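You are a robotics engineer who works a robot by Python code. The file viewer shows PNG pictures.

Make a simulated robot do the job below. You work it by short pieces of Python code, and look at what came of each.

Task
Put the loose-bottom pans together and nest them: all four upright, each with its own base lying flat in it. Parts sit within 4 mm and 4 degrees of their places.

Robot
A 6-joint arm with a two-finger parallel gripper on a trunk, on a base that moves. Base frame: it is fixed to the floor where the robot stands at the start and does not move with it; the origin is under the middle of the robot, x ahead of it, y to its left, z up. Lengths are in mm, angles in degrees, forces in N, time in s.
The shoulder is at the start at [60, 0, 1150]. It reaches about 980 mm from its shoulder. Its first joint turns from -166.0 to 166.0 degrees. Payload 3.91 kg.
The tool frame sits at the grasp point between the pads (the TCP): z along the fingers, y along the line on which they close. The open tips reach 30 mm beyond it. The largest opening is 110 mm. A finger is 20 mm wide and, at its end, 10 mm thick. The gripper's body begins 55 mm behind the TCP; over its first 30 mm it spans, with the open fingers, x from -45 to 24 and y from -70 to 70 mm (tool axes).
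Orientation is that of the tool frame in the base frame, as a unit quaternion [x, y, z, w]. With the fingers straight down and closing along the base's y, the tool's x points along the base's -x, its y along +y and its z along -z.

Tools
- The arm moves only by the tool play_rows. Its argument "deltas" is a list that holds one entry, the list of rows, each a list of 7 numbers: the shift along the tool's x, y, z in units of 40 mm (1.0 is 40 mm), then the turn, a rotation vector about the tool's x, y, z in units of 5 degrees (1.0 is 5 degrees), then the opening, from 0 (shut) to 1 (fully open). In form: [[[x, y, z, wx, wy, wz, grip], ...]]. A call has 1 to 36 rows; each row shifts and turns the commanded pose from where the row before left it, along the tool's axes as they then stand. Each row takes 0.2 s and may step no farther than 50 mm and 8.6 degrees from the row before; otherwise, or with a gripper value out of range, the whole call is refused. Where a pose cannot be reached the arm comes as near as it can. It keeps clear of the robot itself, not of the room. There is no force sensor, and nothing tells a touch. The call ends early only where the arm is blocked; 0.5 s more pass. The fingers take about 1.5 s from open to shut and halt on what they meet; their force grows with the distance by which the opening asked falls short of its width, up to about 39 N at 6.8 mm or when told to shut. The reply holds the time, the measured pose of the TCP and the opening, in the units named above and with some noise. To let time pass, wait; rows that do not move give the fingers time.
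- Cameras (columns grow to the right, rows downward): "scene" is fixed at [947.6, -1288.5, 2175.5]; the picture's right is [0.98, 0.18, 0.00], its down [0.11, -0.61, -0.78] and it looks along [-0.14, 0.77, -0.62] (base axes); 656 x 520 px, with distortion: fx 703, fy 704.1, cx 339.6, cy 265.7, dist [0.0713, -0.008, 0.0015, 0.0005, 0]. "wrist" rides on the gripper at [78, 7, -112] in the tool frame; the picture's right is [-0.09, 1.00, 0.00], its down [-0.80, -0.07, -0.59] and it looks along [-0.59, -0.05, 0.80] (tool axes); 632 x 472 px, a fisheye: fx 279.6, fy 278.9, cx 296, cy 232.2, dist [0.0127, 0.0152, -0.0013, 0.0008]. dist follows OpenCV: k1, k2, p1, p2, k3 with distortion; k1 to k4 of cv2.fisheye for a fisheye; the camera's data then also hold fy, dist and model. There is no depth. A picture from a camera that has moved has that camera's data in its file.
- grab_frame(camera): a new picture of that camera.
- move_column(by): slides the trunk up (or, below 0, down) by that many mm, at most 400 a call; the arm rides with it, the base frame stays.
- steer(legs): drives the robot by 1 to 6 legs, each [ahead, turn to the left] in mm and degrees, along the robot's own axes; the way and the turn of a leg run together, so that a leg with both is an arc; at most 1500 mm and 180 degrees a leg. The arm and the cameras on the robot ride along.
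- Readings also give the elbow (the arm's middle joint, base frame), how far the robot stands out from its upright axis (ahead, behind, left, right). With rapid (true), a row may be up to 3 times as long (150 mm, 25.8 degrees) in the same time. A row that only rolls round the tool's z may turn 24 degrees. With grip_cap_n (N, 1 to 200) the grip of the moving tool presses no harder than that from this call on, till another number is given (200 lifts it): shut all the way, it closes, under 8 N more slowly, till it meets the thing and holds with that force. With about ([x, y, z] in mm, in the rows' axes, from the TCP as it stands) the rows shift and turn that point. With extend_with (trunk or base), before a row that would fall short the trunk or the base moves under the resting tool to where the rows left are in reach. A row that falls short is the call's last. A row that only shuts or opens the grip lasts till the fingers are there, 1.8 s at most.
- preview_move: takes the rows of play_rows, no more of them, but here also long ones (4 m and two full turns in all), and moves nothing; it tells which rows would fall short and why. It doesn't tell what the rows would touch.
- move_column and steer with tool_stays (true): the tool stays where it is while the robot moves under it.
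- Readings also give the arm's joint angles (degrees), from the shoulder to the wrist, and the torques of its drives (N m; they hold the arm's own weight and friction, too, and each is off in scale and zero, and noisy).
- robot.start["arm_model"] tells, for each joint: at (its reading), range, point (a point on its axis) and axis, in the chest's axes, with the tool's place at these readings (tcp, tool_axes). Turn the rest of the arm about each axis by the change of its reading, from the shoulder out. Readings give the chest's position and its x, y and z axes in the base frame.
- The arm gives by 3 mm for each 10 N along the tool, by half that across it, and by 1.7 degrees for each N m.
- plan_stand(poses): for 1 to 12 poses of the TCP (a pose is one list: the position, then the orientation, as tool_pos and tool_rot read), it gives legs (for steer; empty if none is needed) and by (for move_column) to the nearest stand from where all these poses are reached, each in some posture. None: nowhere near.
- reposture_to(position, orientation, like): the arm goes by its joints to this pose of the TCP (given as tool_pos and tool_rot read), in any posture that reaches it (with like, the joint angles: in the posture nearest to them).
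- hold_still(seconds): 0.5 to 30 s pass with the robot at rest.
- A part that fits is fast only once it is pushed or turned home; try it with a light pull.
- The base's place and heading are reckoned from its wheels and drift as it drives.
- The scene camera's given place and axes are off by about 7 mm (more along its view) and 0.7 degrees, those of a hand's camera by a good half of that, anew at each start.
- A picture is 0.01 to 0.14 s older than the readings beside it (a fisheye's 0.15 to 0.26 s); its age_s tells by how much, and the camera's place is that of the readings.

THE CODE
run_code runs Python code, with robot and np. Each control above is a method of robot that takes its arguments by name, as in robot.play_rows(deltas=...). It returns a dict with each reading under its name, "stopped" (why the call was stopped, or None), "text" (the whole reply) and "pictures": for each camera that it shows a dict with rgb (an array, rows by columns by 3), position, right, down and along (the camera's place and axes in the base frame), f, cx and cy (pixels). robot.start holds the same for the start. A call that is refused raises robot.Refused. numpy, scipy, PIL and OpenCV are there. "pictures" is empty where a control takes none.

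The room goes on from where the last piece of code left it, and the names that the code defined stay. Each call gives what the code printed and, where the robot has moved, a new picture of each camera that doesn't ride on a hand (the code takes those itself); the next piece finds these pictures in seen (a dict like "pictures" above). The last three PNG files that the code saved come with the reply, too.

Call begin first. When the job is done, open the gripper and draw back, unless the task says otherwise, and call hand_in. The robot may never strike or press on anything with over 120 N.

Request:
begin()

```text
The code runs in /workdir/runs/start0.
clock: 0.0
tool_pos: [328.9, 286.4, 1268.8]
tool_rot: [0.0, 1.0, 0.0, 0.0]
finger_gap: 110.1
joint angles: [-46.8, -1.3, 0.0, 108.9, 0.0, 72.3, 46.8]
joint torques: [-0.15, -10.14, 0.62, -8.17, 0.07, -0.12, -0.09]
elbow: [81.9, 20.1, 1550.1]
trunk travel left (down, up): [-575.0, 35.0]
robot x, y, heading: [-1.5, -0.3, 0.2]
stands out: [384.0, 260.0, 357.0, 263.0]
chest position: [0.4, 0.2, 1150.1]
chest axes: [[1.0, 0.0, 0.0], [0.0, 1.0, 0.0], [0.0, 0.0, 1.0]]
at 0 s; pictures: scene
```

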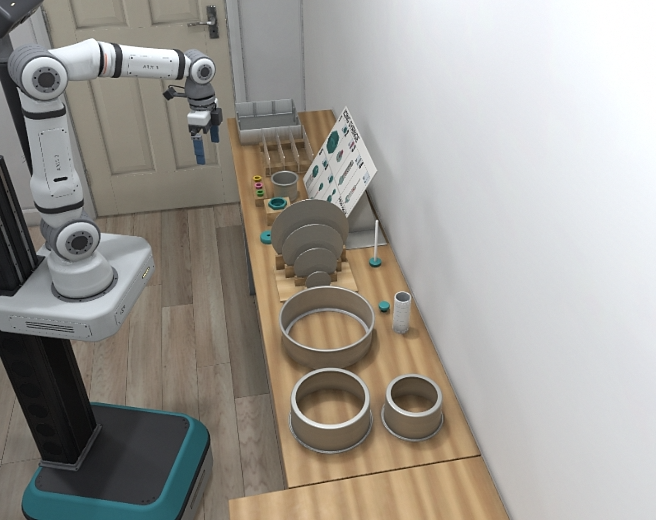

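```python
import cv2, json
from PIL import Image
print(robot.start.keys())
print(robot.start['arm_model'])
p=robot.start['pictures']['scene']
print({k:v for k,v in p.items() if k!='rgb'})
im=Image.fromarray(p['rgb']).crop((220,80,490,480)).resize((810,1200),Image.LANCZOS); im.save('a.png')
r=robot.grab_frame(camera='wrist')
print(r['text'])
w=r['pictures']['wrist']; print({k:v for k,v in w.items() if k!='rgb'})
Image.fromarray(w['rgb']).save('w.png')
```

```text
dict_keys(['stopped', 'text', 'clock', 'tool_pos', 'tool_rot', 'finger_gap', 'joint angles', 'joint torques', 'elbow', 'trunk travel left (down, up)', 'robot x, y, heading', 'stands out', 'chest position', 'chest axes', 'pictures', 'arm_model'])
{'at': [-46.82, -1.25, 0.0, 108.93, 0.0, 72.33, 46.82], 'range': [[-164.0, 164.0], [-84.0, 118.0], [0.0, 0.0], [2.0, 147.0], [-164.0, 164.0], [-115.0, 115.0], [-172.0, 172.0]], 'point': [[60.0, 0.0, -159.8], [60.0, -0.1, 0.2], [58.2, -2.0, 120.1], [79.8, 21.1, 400.9], [164.9, 111.7, 401.0], [328.9, 286.5, 324.6], [328.9, 286.6, 254.6]], 'axis': [[0.0, 0.0, -1.0], [-0.7292, 0.6843, 0.0], [0.0, 0.0, 0.0], [-0.7292, 0.6843, 0.0], [0.652, 0.6948, -0.3036], [-0.7292, 0.6843, 0.0], [0.0, 0.0, -1.0]], 'slides': [False, False, False, False, False, False, False], 'tcp': [328.9, 286.6, 119.6], 'tool_axes': [[-1.0, 0.0, 0.0], [0.0, 1.0, 0.0], [0.0, 0.0, -1.0]]}
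{'position': array([  947.6, -1288.5,  2175.5]), 'right': array([0.9837, 0.1799, 0.    ]), 'down': array([ 0.1122, -0.6135, -0.7817]), 'along': array([-0.1406,  0.769 , -0.6236]), 'f': 703.0, 'cx': 339.6, 'cy': 265.7, 'fy': 704.1, 'dist': array([ 0.0713, -0.008 ,  0.0015,  0.0005,  0.    ]), 'model': 'radial', 'age_s': 0.109}
taken
{'position': array([ 249.6,  294.1, 1380. ]), 'right': array([ 8.690e-02,  9.962e-01, -8.000e-04]), 'down': array([ 0.8014, -0.0694,  0.5941]), 'along': array([ 0.5918, -0.0523, -0.8044]), 'f': 279.6, 'cx': 296.0, 'cy': 232.2, 'fy': 278.9, 'dist': array([ 0.0127,  0.0152, -0.0013,  0.0008]), 'model': 'fisheye', 'age_s': 0.233}
at 0 s; pictures: a.png, w.png
```

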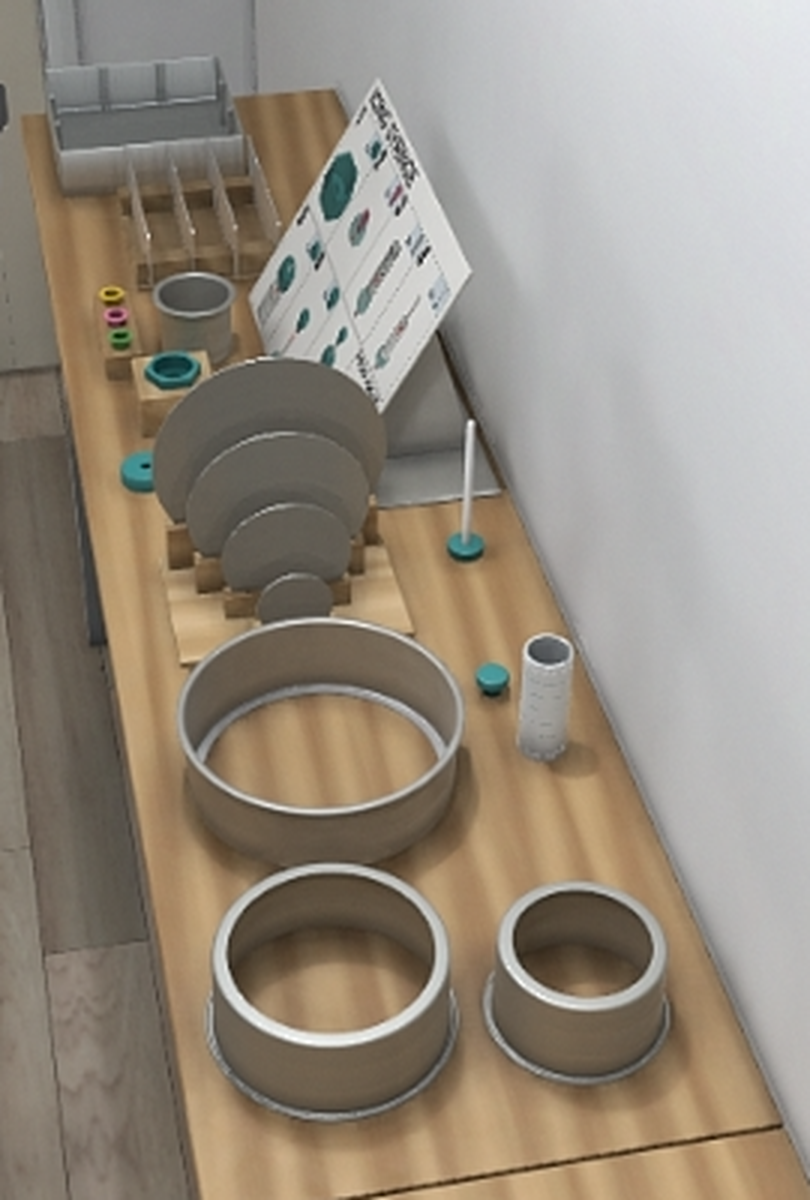

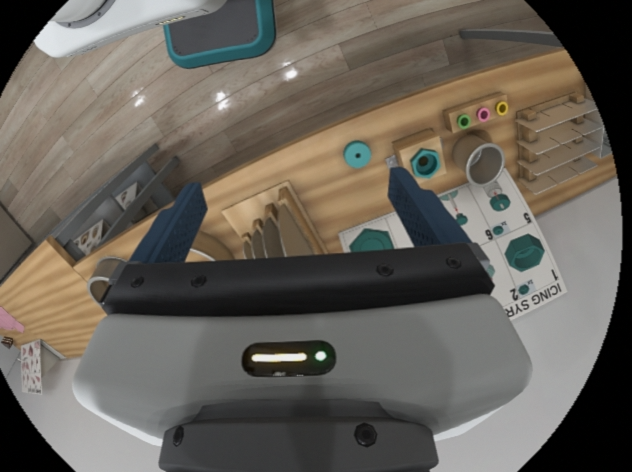

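```python
from scipy.spatial.transform import Rotation as Rot
from scipy.optimize import least_squares
np.set_printoptions(precision=2,suppress=True,linewidth=160)
def K(p): return np.array([[p['f'],0,p['cx']],[0,p['fy'],p['cy']],[0,0,1.]])
def CR(p): return np.stack([p['right'],p['down'],p['along']],1)
def rays(p,uv):
    uv=np.array(uv,float).reshape(-1,1,2)
    if p['model']=='fisheye':
        x=(uv[:,0,0]-p['cx'])/p['f']; y=(uv[:,0,1]-p['cy'])/p['fy']; td=np.hypot(x,y); t=td.copy(); k=p['dist']
        for _ in range(30): t=td/(1+k[0]*t**2+k[1]*t**4+k[2]*t**6+k[3]*t**8)
        s=np.sin(t)/np.maximum(td,1e-9); d=np.stack([x*s,y*s,np.cos(t)],1)
    else:
        n=cv2.undistortPoints(uv,K(p),np.array(p['dist'],float)).reshape(-1,2)
        d=np.c_[n,np.ones(len(n))]; d/=np.linalg.norm(d,axis=1)[:,None]
    return d@CR(p).T
def proj(p,P):
    P=np.array(P,float).reshape(-1,3); c=(P-p['position'])@CR(p)
    if p['model']=='fisheye':
        r=np.hypot(c[:,0],c[:,1]); t=np.arctan2(r,c[:,2]); k=p['dist']
        td=t*(1+k[0]*t**2+k[1]*t**4+k[2]*t**6+k[3]*t**8); s=td/np.maximum(r,1e-9)
        return np.stack([p['cx']+p['f']*c[:,0]*s,p['cy']+p['fy']*c[:,1]*s],1)
    return cv2.projectPoints(c,np.zeros(3),np.zeros(3),K(p),np.array(p['dist'],float))[0].reshape(-1,2)
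def onz(p,uv,z):
    d=rays(p,uv); t=(z-p['position'][2])/d[:,2]; return p['position']+d*t[:,None]
def tri(obs):
    A=np.zeros((3,3)); b=np.zeros(3)
    for p,uv in obs:
        d=rays(p,uv)[0]; M=np.eye(3)-np.outer(d,d); A+=M; b+=M@p['position']
    X=np.linalg.solve(A,b); return X,[proj(p,X)[0]-uv for p,uv in obs]
S0=p; W0=w
def z3(u,v): return (220+(u+.5)/3-.5,80+(v+.5)/3-.5)
print(tri([(S0,z3(146,466)),(W0,(357.5,155.5))]))
print(tri([(S0,z3(112,294)),(W0,(502,107))]))
print(tri([(S0,z3(120,338)),(W0,(464,121))]))
print(tri([(S0,z3(193,293)),(W0,(485,164))]))
print(tri([(S0,z3(181,663)),(W0,(223,211))]))
```

```text
(array([426.55, 383.71, 913.08]), [array([ 1.88, -1.3 ]), array([-2.28, -3.07])])
(array([320.4 , 642.57, 949.67]), [array([ 1.41, -1.49]), array([-2.46, -2.89])])
(array([351.5 , 566.65, 944.55]), [array([ 1.88, -1.74]), array([-2.98, -3.7 ])])
(array([420.55, 605.89, 981.83]), [array([ 0.65, -0.91]), array([-1.3 , -1.45])])
(array([530.74, 113.38, 896.74]), [array([ 2.18, -1.16]), array([-1.92, -2.52])])
at 0 s; pictures: none, as the robot has not moved
```

```python
Z=895
for n,uv in dict(edge_near=(190,1190),edge_far=(24,115),back_far=(338,90),back_near=(782,1125),rackFL=(181,663),rackFR=(415,632),barrel=(543,745),knob=(492,685),plunger=(466,548)).items():
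    print(n,onz(S0,[z3(*uv)],Z))
for h in (70,80,90):
  print(h)
  for n,uvs in dict(big=[(177,720),(464,712),(320,618),(320,815)],mid=[(212,958),(452,952),(332,863),(332,1047)],sm=[(497,948),(667,942),(582,882),(582,1008)],tiny=[(153,293),(235,291),(193,272),(193,313)]).items():
    P=onz(S0,[z3(*u) for u in uvs],Z+h); print(n,P.mean(0),np.linalg.norm(P[0]-P[1]),np.linalg.norm(P[2]-P[3]))
# top-down map
xs=np.arange(200,1300,1.0); ys=np.arange(1100,-700,-1.0)
X,Y=np.meshgrid(xs,ys); uv=proj(S0,np.c_[X.ravel(),Y.ravel(),np.full(X.size,Z)]).reshape(X.shape+(2,)).astype(np.float32)
m=cv2.remap(S0['rgb'],uv[...,0],uv[...,1],cv2.INTER_LINEAR)
for x in range(200,1300,100): cv2.line(m,(x-200,0),(x-200,1800),(255,0,0),1); cv2.putText(m,str(x),(x-200,20),0,.6,(255,0,0),2)
for y in range(-700,1100,100): cv2.line(m,(0,1100-y),(1100,1100-y),(255,0,0),1); cv2.putText(m,str(y),(0,1100-y),0,.6,(255,0,0),2)
Image.fromarray(m).save('a.png')
```

```text
edge_near [[ 669.29 -431.64  895.  ]]
edge_far [[  57.01 1128.6   895.  ]]
back_far [[ 448.9  1275.82  895.  ]]
back_near [[1077.58 -300.43  895.  ]]
rackFL [[525.44 109.81 895.  ]]
rackFR [[729.37 191.3  895.  ]]
barrel [[863.72  61.81 895.  ]]
knob [[809.61 131.27 895.  ]]
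plunger [[758.34 324.86 895.  ]]
70
big [679.74  -7.89 965.  ] 241.37609385461266 242.849787705815
mid [ 738.92 -261.86  965.  ] 178.36013033221954 176.59902550908117
sm [ 920.81 -219.55  965.  ] 127.329493749244 122.38427054997297
tiny [412.47 629.   965.  ] 89.29001726532398 85.07514625243019
80
big [681.95 -18.46 975.  ] 239.3820740788619 240.84359367272245
mid [ 740.65 -270.34  975.  ] 176.8866885285662 175.140132278936
sm [ 921.03 -228.38  975.  ] 126.27761854272391 121.37324807537597
tiny [416.89 613.16 975.  ] 88.55238804380119 84.37233628751994
90
big [684.17 -29.04 985.  ] 237.38805430311123 238.83739963963035
mid [ 742.37 -278.83  985.  ] 175.4132467249131 173.68123904879081
sm [ 921.25 -237.21  985.  ] 125.22574333620388 120.3622256007791
tiny [421.31 597.32 985.  ] 87.81475882227856 83.66952632260902
at 0 s; pictures: a.png
```

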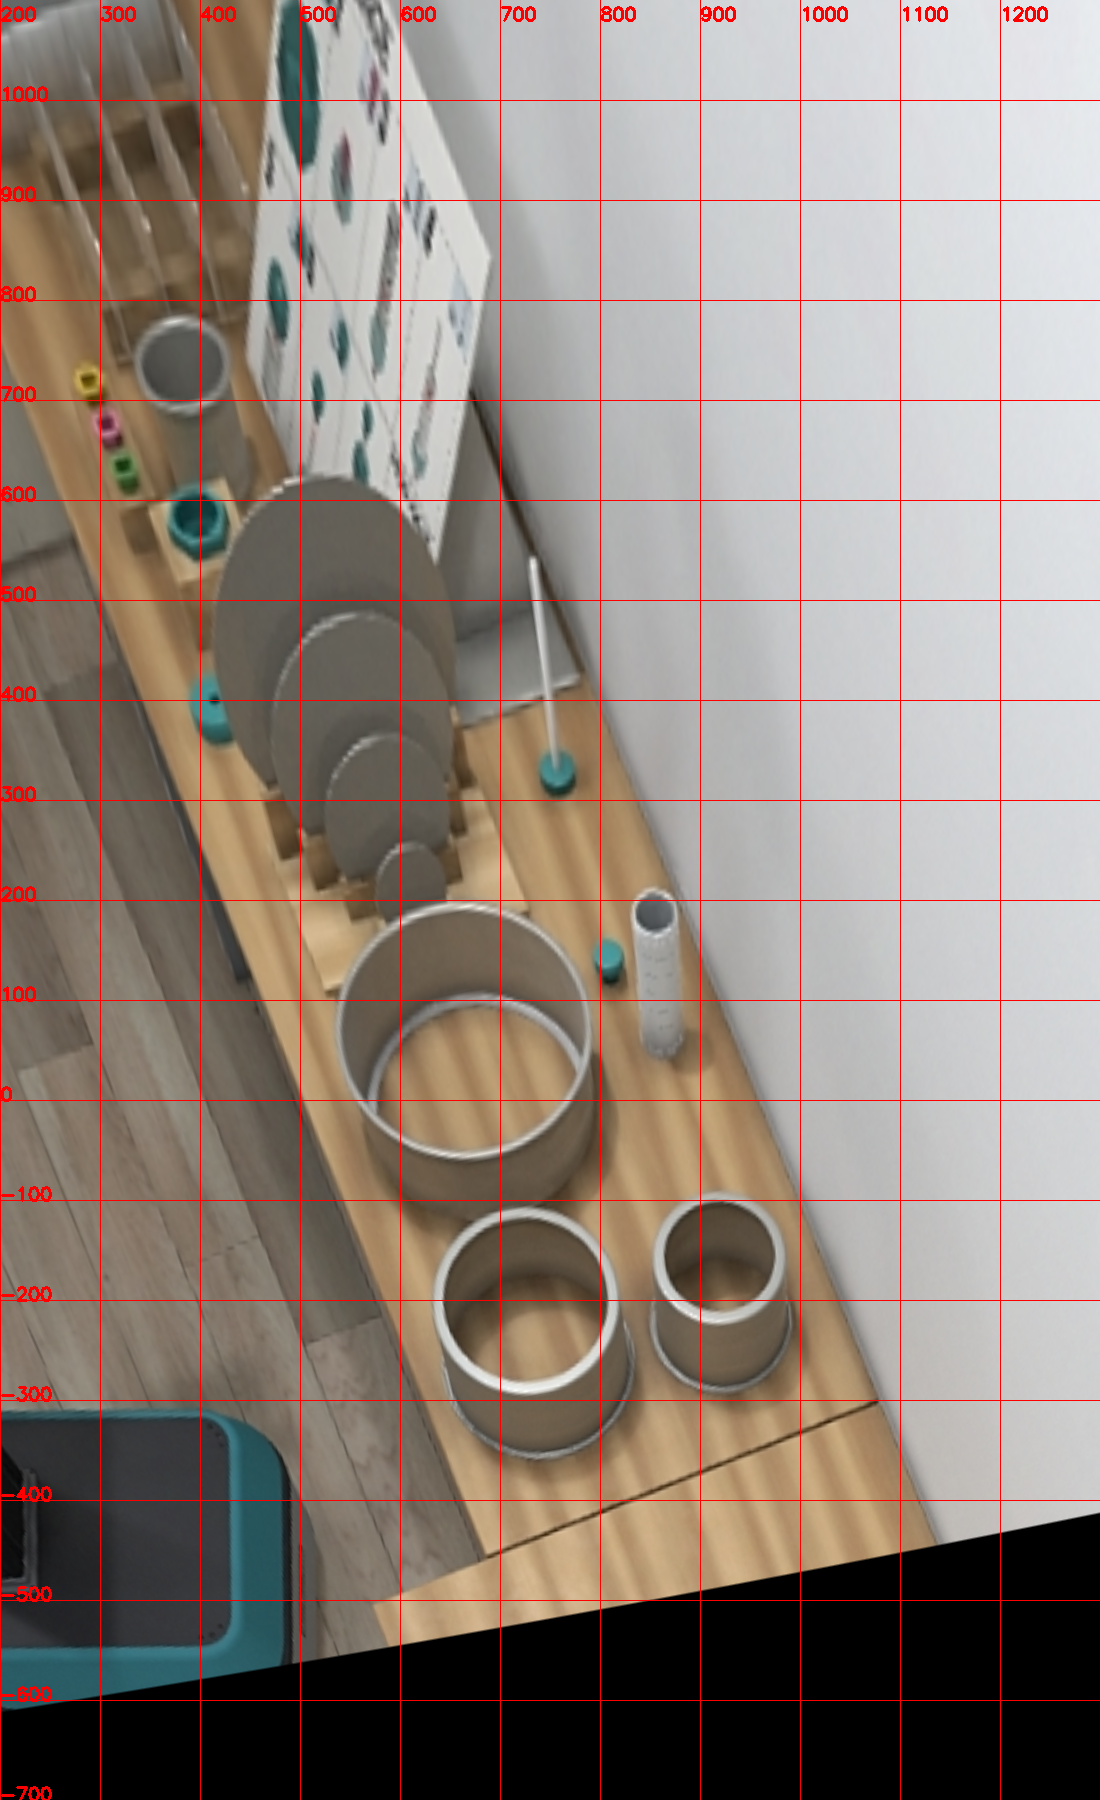

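```python
from scipy.spatial.transform import Slerp
A0=np.radians(21.4)
U=np.array([np.cos(A0),np.sin(A0),0]); V=np.array([-np.sin(A0),np.cos(A0),0]); ZZ=np.array([0,0,1.])
MC=np.stack([U,V,ZZ],1)
def B(u,v,z): return MC@np.array([u,v,z],float)
def C(P): return np.array(P)@MC
def frame(z,y):
    "tool rotation from z and y given in counter axes"
    z=MC@np.array(z,float); z/=np.linalg.norm(z); y=MC@np.array(y,float); y-=z*(y@z); y/=np.linalg.norm(y)
    return Rot.from_matrix(np.stack([np.cross(y,z),y,z],1))
def down(yaw=0,pitch=0):
    "fingers down, closing along v turned by yaw; pitch>0 swings the fingers forward"
    a=np.radians(yaw); b=np.radians(pitch)
    return frame([np.cos(a)*np.sin(b),np.sin(a)*np.sin(b),-np.cos(b)],[-np.sin(a),np.cos(a),0])
class St: pass
st=St(); st.r=robot.start; st.g=1.0
st.p=np.array(robot.start['tool_pos'],float); st.R=Rot.from_quat(robot.start['tool_rot'])
def meas(): return np.array(st.r['tool_pos'],float),Rot.from_quat(st.r['tool_rot'])
def sync(): st.p,st.R=meas()
def mkrows(way,step=35,rstep=7,p0=None,R0=None,g=None):
    p0=st.p if p0 is None else p0; R0=st.R if R0 is None else R0; rows=[]; poses=[]
    g=st.g if g is None else g
    for p1,R1 in way:
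        p1=np.array(p1,float); rv=(R0.inv()*R1).as_rotvec()
        n=max(1,int(np.ceil(max(np.linalg.norm(p1-p0)/step,np.degrees(np.linalg.norm(rv))/rstep))))
        pp,RR=p0,R0
        for i in range(1,n+1):
            q=p0+(p1-p0)*i/n; Q=R0*Rot.from_rotvec(rv*i/n)
            rows.append(list(map(float,np.r_[RR.inv().apply(q-pp)/40,np.degrees((RR.inv()*Q).as_rotvec())/5,g]))); poses.append((q,Q)); pp,RR=q,Q
        p0,R0=p1,R1
    return rows,poses
def rep(tag=''):
    p,R=meas(); r=st.r
    print(tag,'t=%.1f'%r['clock'],'uvz',C(p),'err',C(p-st.p),'rot err %.2f'%np.degrees((st.R.inv()*R).magnitude()),'gap',r['finger_gap'],'q',r['joint angles'],'STOP '+str(r['stopped']) if r['stopped'] else '')
def path(way,step=35,rstep=7,quiet=False,**kw):
    rows,poses=mkrows(way,step,rstep)
    for i in range(0,len(rows),36):
        st.r=robot.play_rows(deltas=[rows[i:i+36]],**kw); st.p,st.R=poses[min(i+36,len(rows))-1]
        if st.r['stopped']:
            rep('!!'); print(st.r['text']); sync(); raise RuntimeError('stopped')
    if not quiet: rep()
def go(p,R=None,**kw): path([(p,st.R if R is None else R)],**kw)
def prev(way,step=35,rstep=7):
    rows,_=mkrows(way,400,40); r=robot.preview_move(deltas=[rows]); print(r['text']); return r
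def grip(g,**kw):
    st.g=float(g); st.r=robot.play_rows(deltas=[[[0,0,0,0,0,0,st.g]]],**kw); rep('grip')
shots=[]
def shot(name=None,wait=True,scale=2):
    if wait: st.r=robot.hold_still(seconds=0.5)
    w=robot.grab_frame(camera='wrist')['pictures']['wrist']; w['tp'],w['tR']=meas(); shots.append(w)
    if name: Image.fromarray(w['rgb']).resize((632*scale,472*scale),Image.LANCZOS).save(name)
    print('shot',len(shots)-1); return w
way=[(B(560,0,1270),down(0,0))]
prev(way)
path(way); w=shot('w.png'); rep(); print(st.r['text'])
```

```text
every row is in reach
 t=1.8 uvz [ 558.52    1.94 1270.9 ] err [-1.48  1.94  0.9 ] rot err 0.27 gap 110.1 q [-24.1, 14.5, 0.0, 89.4, -0.1, 76.4, 2.8] 
shot 0
 t=2.3 uvz [ 559.86    1.53 1270.9 ] err [-0.14  1.53  0.9 ] rot err 0.16 gap 110.1 q [-24.1, 14.4, 0.0, 89.4, -0.1, 76.3, 2.8] 
clock: 2.3
tool_pos: [520.7, 205.7, 1270.9]
tool_rot: [-0.186, 0.983, -0.001, 0.001]
finger_gap: 110.1
joint angles: [-24.1, 14.4, 0.0, 89.4, -0.1, 76.3, 2.8]
joint torques: [0.15, -15.74, 0.77, -8.63, 0.02, -0.04, -0.08]
elbow: [184.9, 56.3, 1528.7]
trunk travel left (down, up): [-575.0, 35.0]
robot x, y, heading: [-1.5, -0.3, 0.2]
stands out: [572.0, 260.0, 275.0, 263.0]
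chest position: [0.5, 0.1, 1150.2]
chest axes: [[1.0, 0.0, -0.0001], [0.0, 1.0, 0.0], [0.0001, 0.0, 1.0]]
at 2 s; pictures: scene, w.png
```

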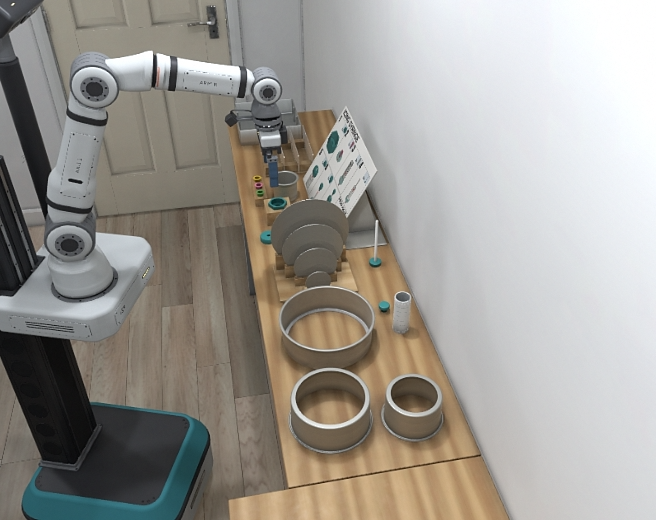

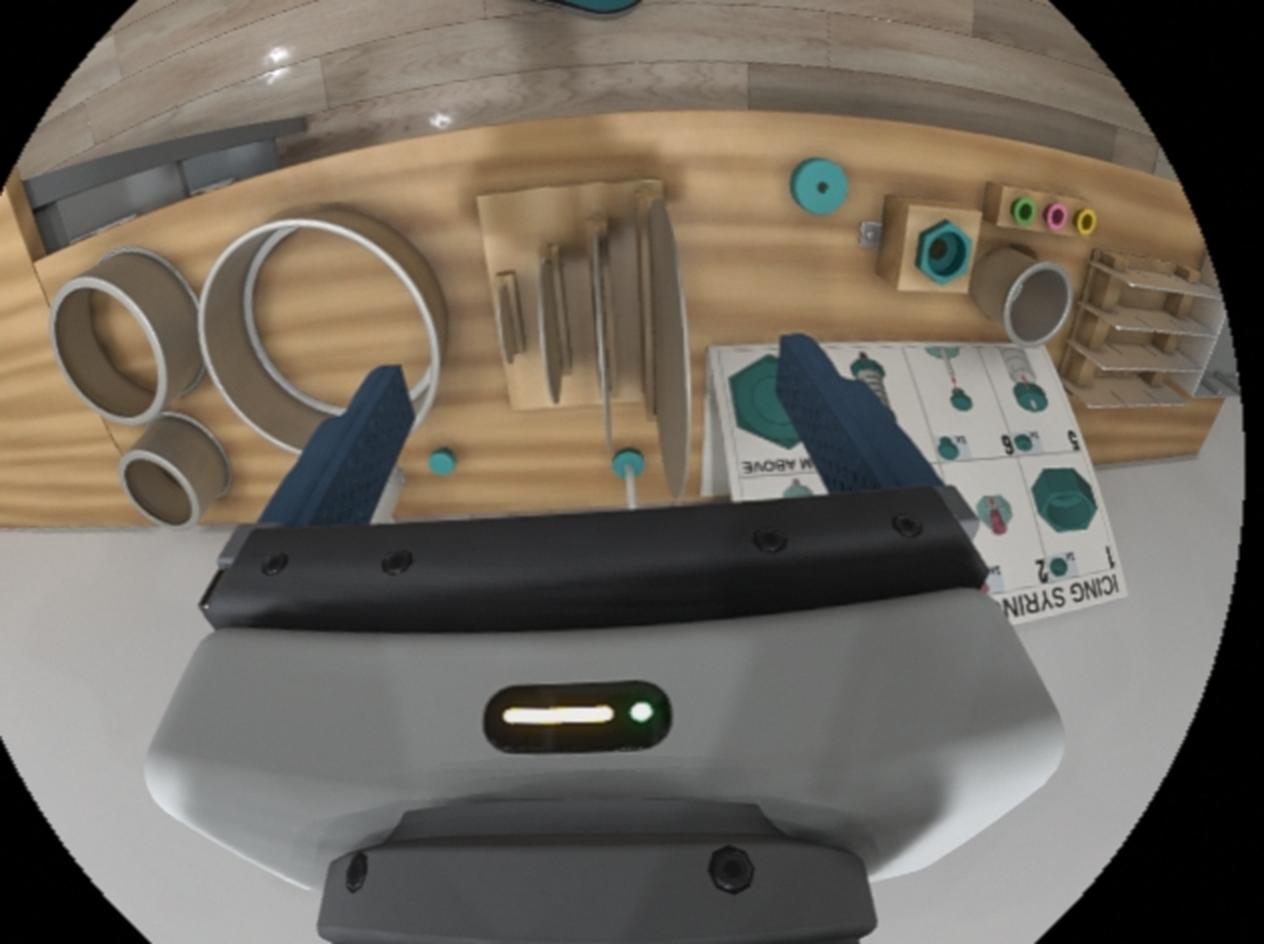

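```python
way=[(B(600,-266,1220),down(0,0)),(B(600,-266,1100),down(0,0))]
prev(way); path(way); w=shot('w1.png'); rep()
way=[(B(580,-520,1100),down(0,5))]
prev(way); path(way); w=shot('w2.png'); rep()
```

```text
every row is in reach
 t=5.3 uvz [ 600.86 -266.84 1100.9 ] err [ 0.86 -0.84  0.9 ] rot err 0.12 gap 110.1 q [2.8, 34.6, 0.0, 85.3, -0.1, 60.2, -24.1] 
shot 1
 t=5.8 uvz [ 601.16 -266.63 1100.4 ] err [ 1.16 -0.63  0.4 ] rot err 0.12 gap 110.1 q [2.8, 34.6, 0.0, 85.3, -0.1, 60.1, -24.1] 
every row is in reach
 t=7.9 uvz [ 578.81 -519.62 1101.5 ] err [-1.19  0.38  1.5 ] rot err 0.35 gap 110.1 q [23.2, 52.8, 0.0, 51.6, 3.9, 72.2, -45.8] 
shot 2
 t=8.4 uvz [ 579.73 -518.91 1100.9 ] err [-0.27  1.09  0.9 ] rot err 0.21 gap 110.1 q [23.1, 52.8, 0.0, 51.6, 3.8, 72.1, -45.7]
at 8 s; pictures: scene, w1.png, w2.png
```

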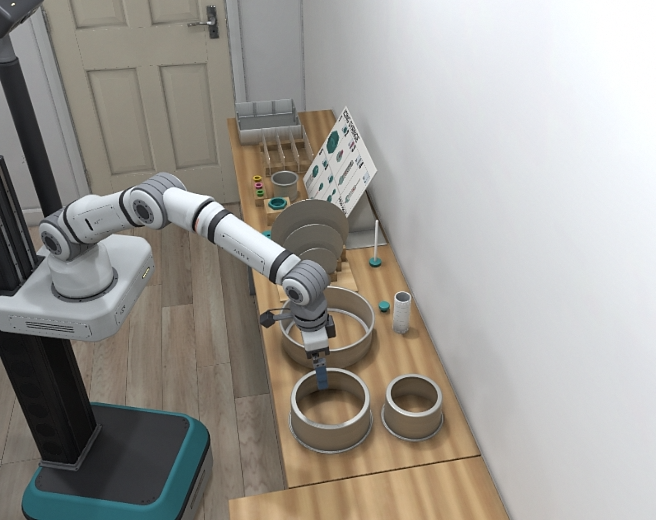

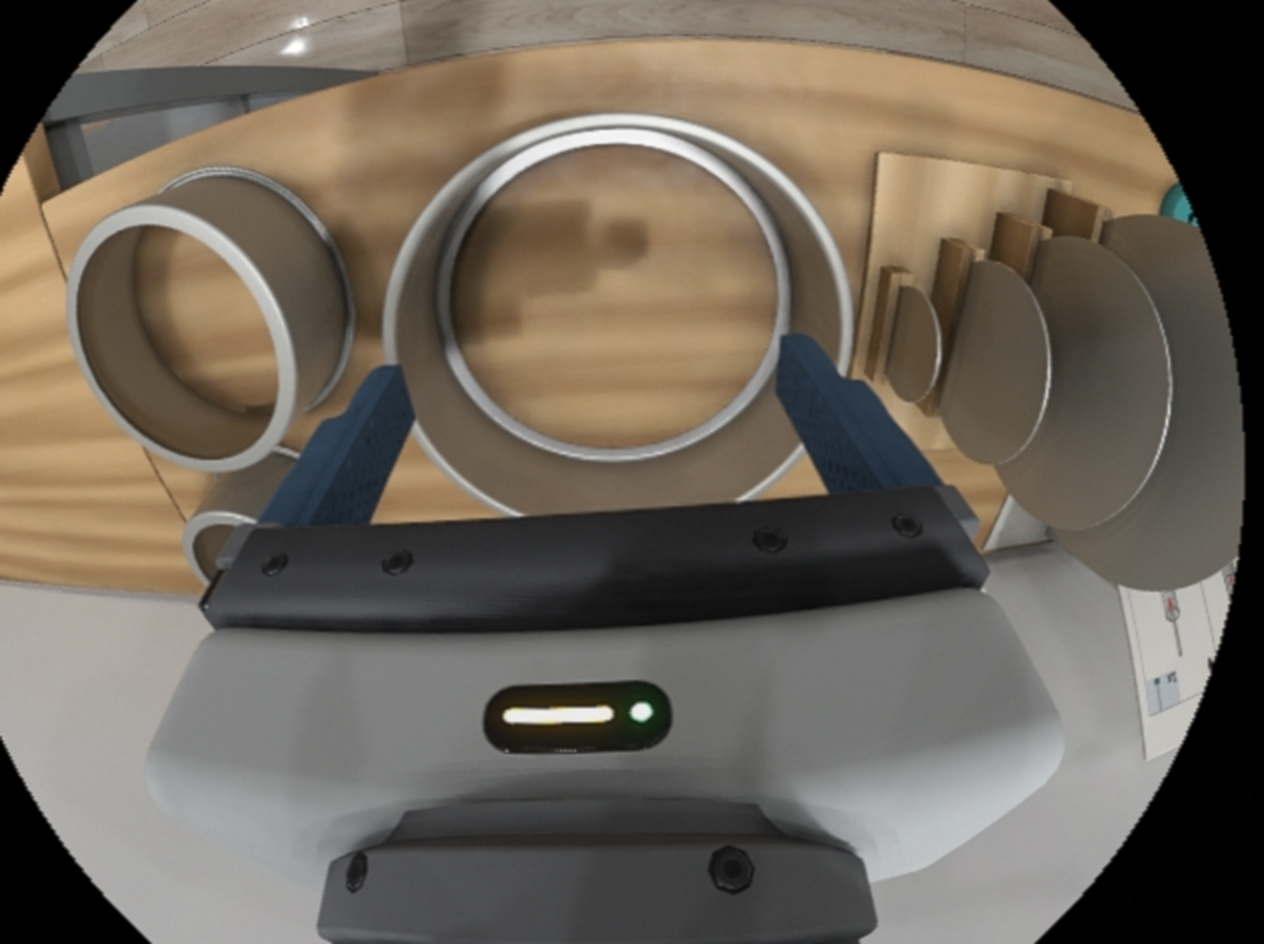

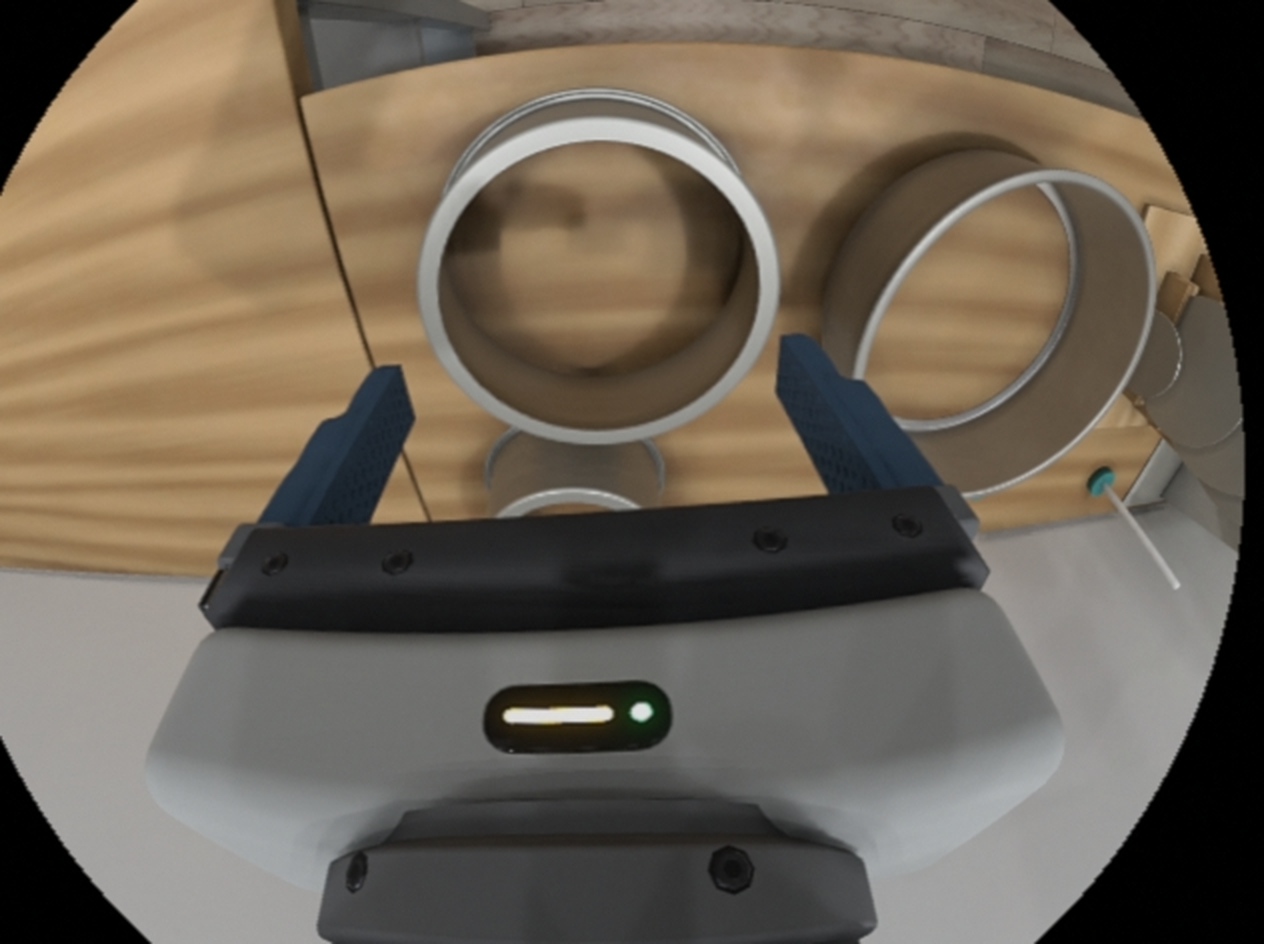

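```python
way=[(B(500,-520,1200),down(-40,10)),(B(250,-500,1200),down(-50,20))]
prev(way); path(way); w=shot('w1.png'); rep()
way=[(B(150,-400,1100),down(0,45))]
prev(way); path(way); w=shot('w2.png'); rep()
```

```text
every row is in reach
 t=11.6 uvz [ 250.26 -499.34 1201.  ] err [0.26 0.66 1.  ] rot err 0.23 gap 110.1 q [49.2, 9.9, 0.0, 108.7, 10.5, 43.0, -27.1] 
shot 3
 t=12.1 uvz [ 250.56 -499.67 1200.9 ] err [0.56 0.33 0.9 ] rot err 0.14 gap 110.1 q [49.2, 10.0, 0.0, 108.6, 10.2, 43.1, -26.8] 
every row is in reach
 t=14.1 uvz [ 150.63 -399.18 1100.8 ] err [0.63 0.82 0.8 ] rot err 0.38 gap 110.1 q [76.3, 14.7, 0.0, 130.5, 55.9, 58.3, -138.6] 
shot 4
 t=14.6 uvz [ 150.58 -399.59 1100.9 ] err [0.58 0.41 0.9 ] rot err 0.25 gap 110.1 q [76.2, 14.7, 0.0, 130.5, 55.8, 58.3, -138.3]
at 15 s; pictures: scene, w1.png, w2.png
```

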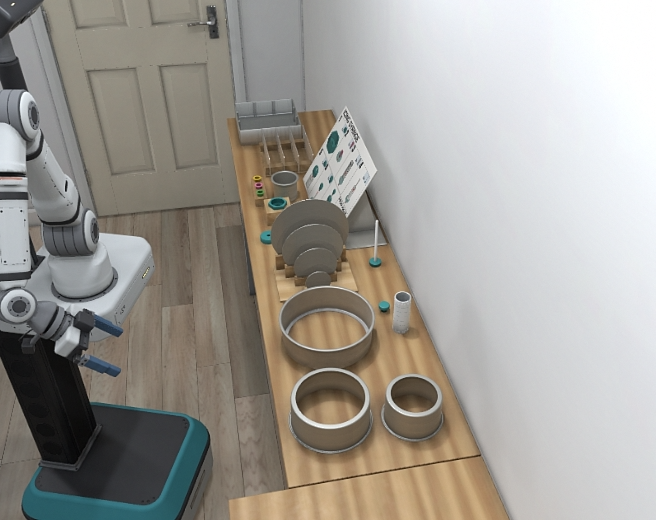

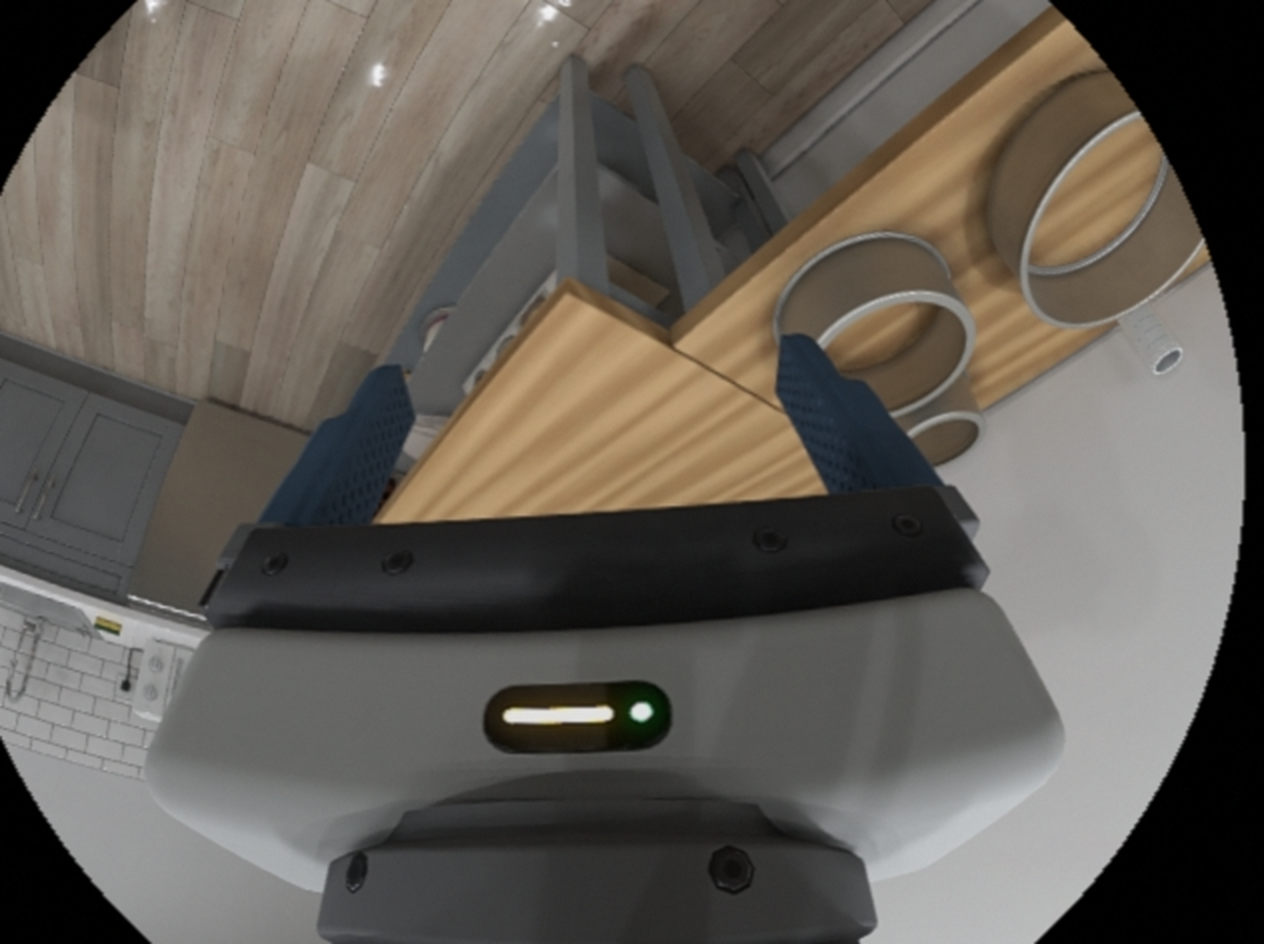

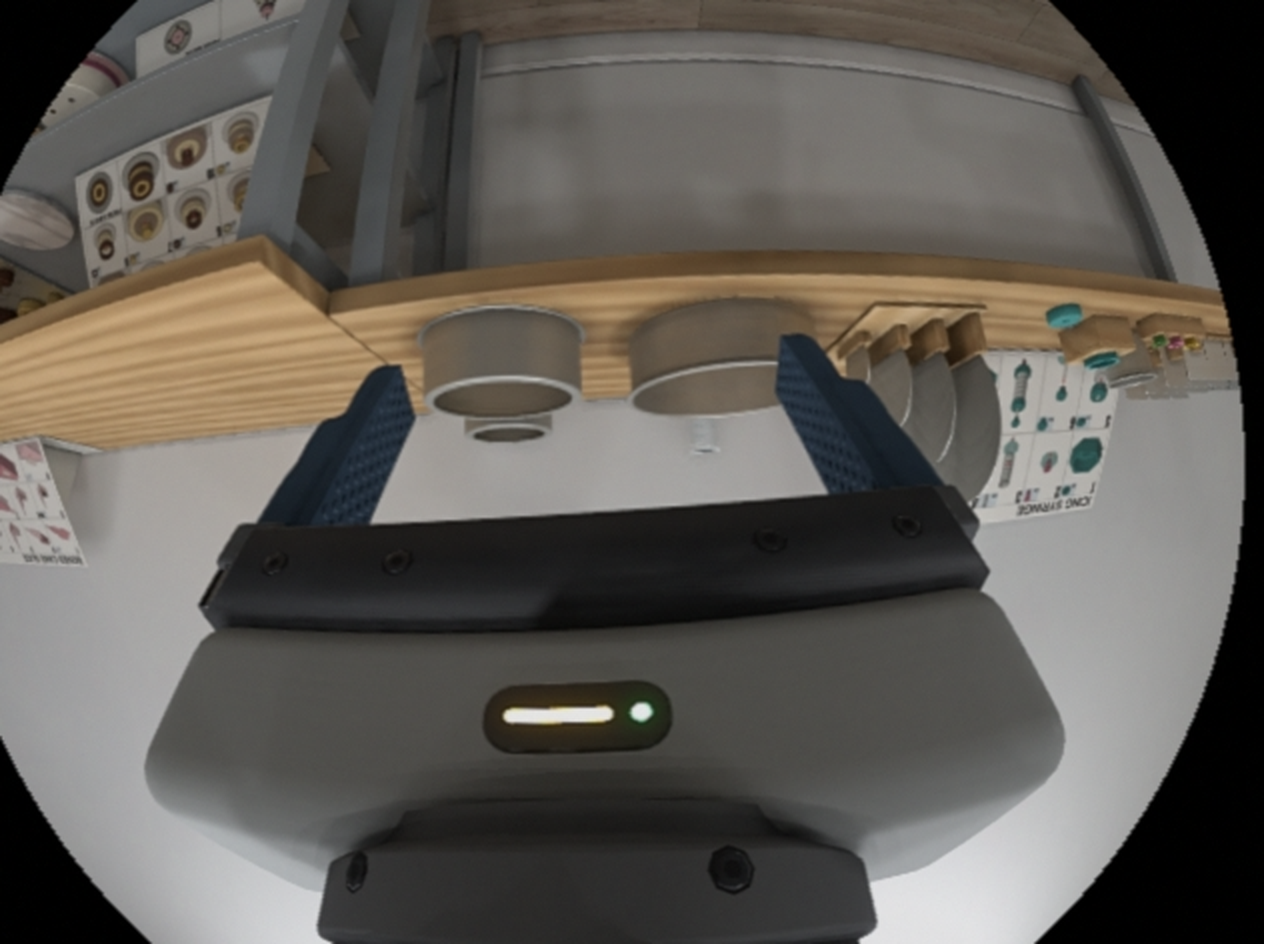

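```python
path([(B(300,-400,1200),down(0,20))],quiet=True)
views=[(B(520,-390,1130),down(0,15)),(B(600,-390,1130),down(60,0)),(B(600,-330,1130),down(100,0)),(B(600,-400,1130),down(-60,0)),(B(600,-420,1130),down(-110,0)),(B(560,-300,1200),down(-170,-15)),(B(600,-300,1150),down(-90,0)),(B(630,-266,1060),down(0,-10)),(B(590,-520,1070),down(0,0))]
prev(views)
ids=[]
for v in views:
    path([v],quiet=True); shot(); rep(); ids.append(len(shots)-1)
def sheet(ids,name,cols=3):
    ims=[shots[i]['rgb'] for i in ids]
    while len(ims)%cols: ims.append(np.zeros_like(ims[0]))
    Image.fromarray(np.vstack([np.hstack(ims[i:i+cols]) for i in range(0,len(ims),cols)])).save(name)
sheet(ids,'w1.png')
```

```text
every row is in reach
shot 5
 t=18.6 uvz [ 520.47 -391.39 1129.8 ] err [ 0.47 -1.39 -0.2 ] rot err 0.12 gap 110.1 q [20.6, 27.2, 0.0, 94.2, 13.7, 48.0, -50.1] 
shot 6
 t=21.3 uvz [ 600.48 -390.31 1131.3 ] err [ 0.48 -0.31  1.3 ] rot err 0.20 gap 110.1 q [12.7, 42.0, 0.0, 67.1, -0.2, 71.0, -94.0] 
shot 7
 t=23.4 uvz [ 600.18 -330.8  1130.8 ] err [ 0.18 -0.8   0.8 ] rot err 0.15 gap 110.1 q [8.2, 37.1, 0.0, 76.0, 0.1, 67.1, -129.7] 
shot 8
 t=29.3 uvz [ 600.76 -400.84 1130.8 ] err [ 0.76 -0.84  0.8 ] rot err 0.04 gap 110.1 q [13.3, 42.9, 0.0, 65.6, -0.1, 71.6, 25.3] 
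shot 9
 t=32.0 uvz [ 599.3  -419.92 1130.1 ] err [-0.7   0.08  0.1 ] rot err 0.06 gap 110.1 q [14.8, 44.8, 0.0, 62.0, 0.0, 73.2, 73.8] 
shot 10
 t=34.8 uvz [ 560.28 -300.77 1200.1 ] err [ 0.28 -0.77  0.1 ] rot err 0.12 gap 110.1 q [11.1, 21.3, 0.0, 91.7, 12.1, 56.5, 131.7] 
shot 11
 t=38.1 uvz [ 598.94 -300.24 1151.6 ] err [-1.06 -0.24  1.6 ] rot err 0.24 gap 110.1 q [5.8, 33.8, 0.0, 78.3, 0.3, 67.9, 62.9] 
shot 12
 t=41.6 uvz [ 630.05 -265.82 1061.3 ] err [0.05 0.18 1.3 ] rot err 0.12 gap 110.1 q [0.4, 45.7, 0.0, 72.1, -3.8, 71.6, -20.2] 
shot 13
 t=44.2 uvz [ 589.29 -518.36 1070.  ] err [-0.71  1.64  0.  ] rot err 0.08 gap 110.1 q [21.7, 58.5, 0.0, 45.3, 0.0, 76.2, -43.0]
at 44 s; pictures: scene, w1.png
```

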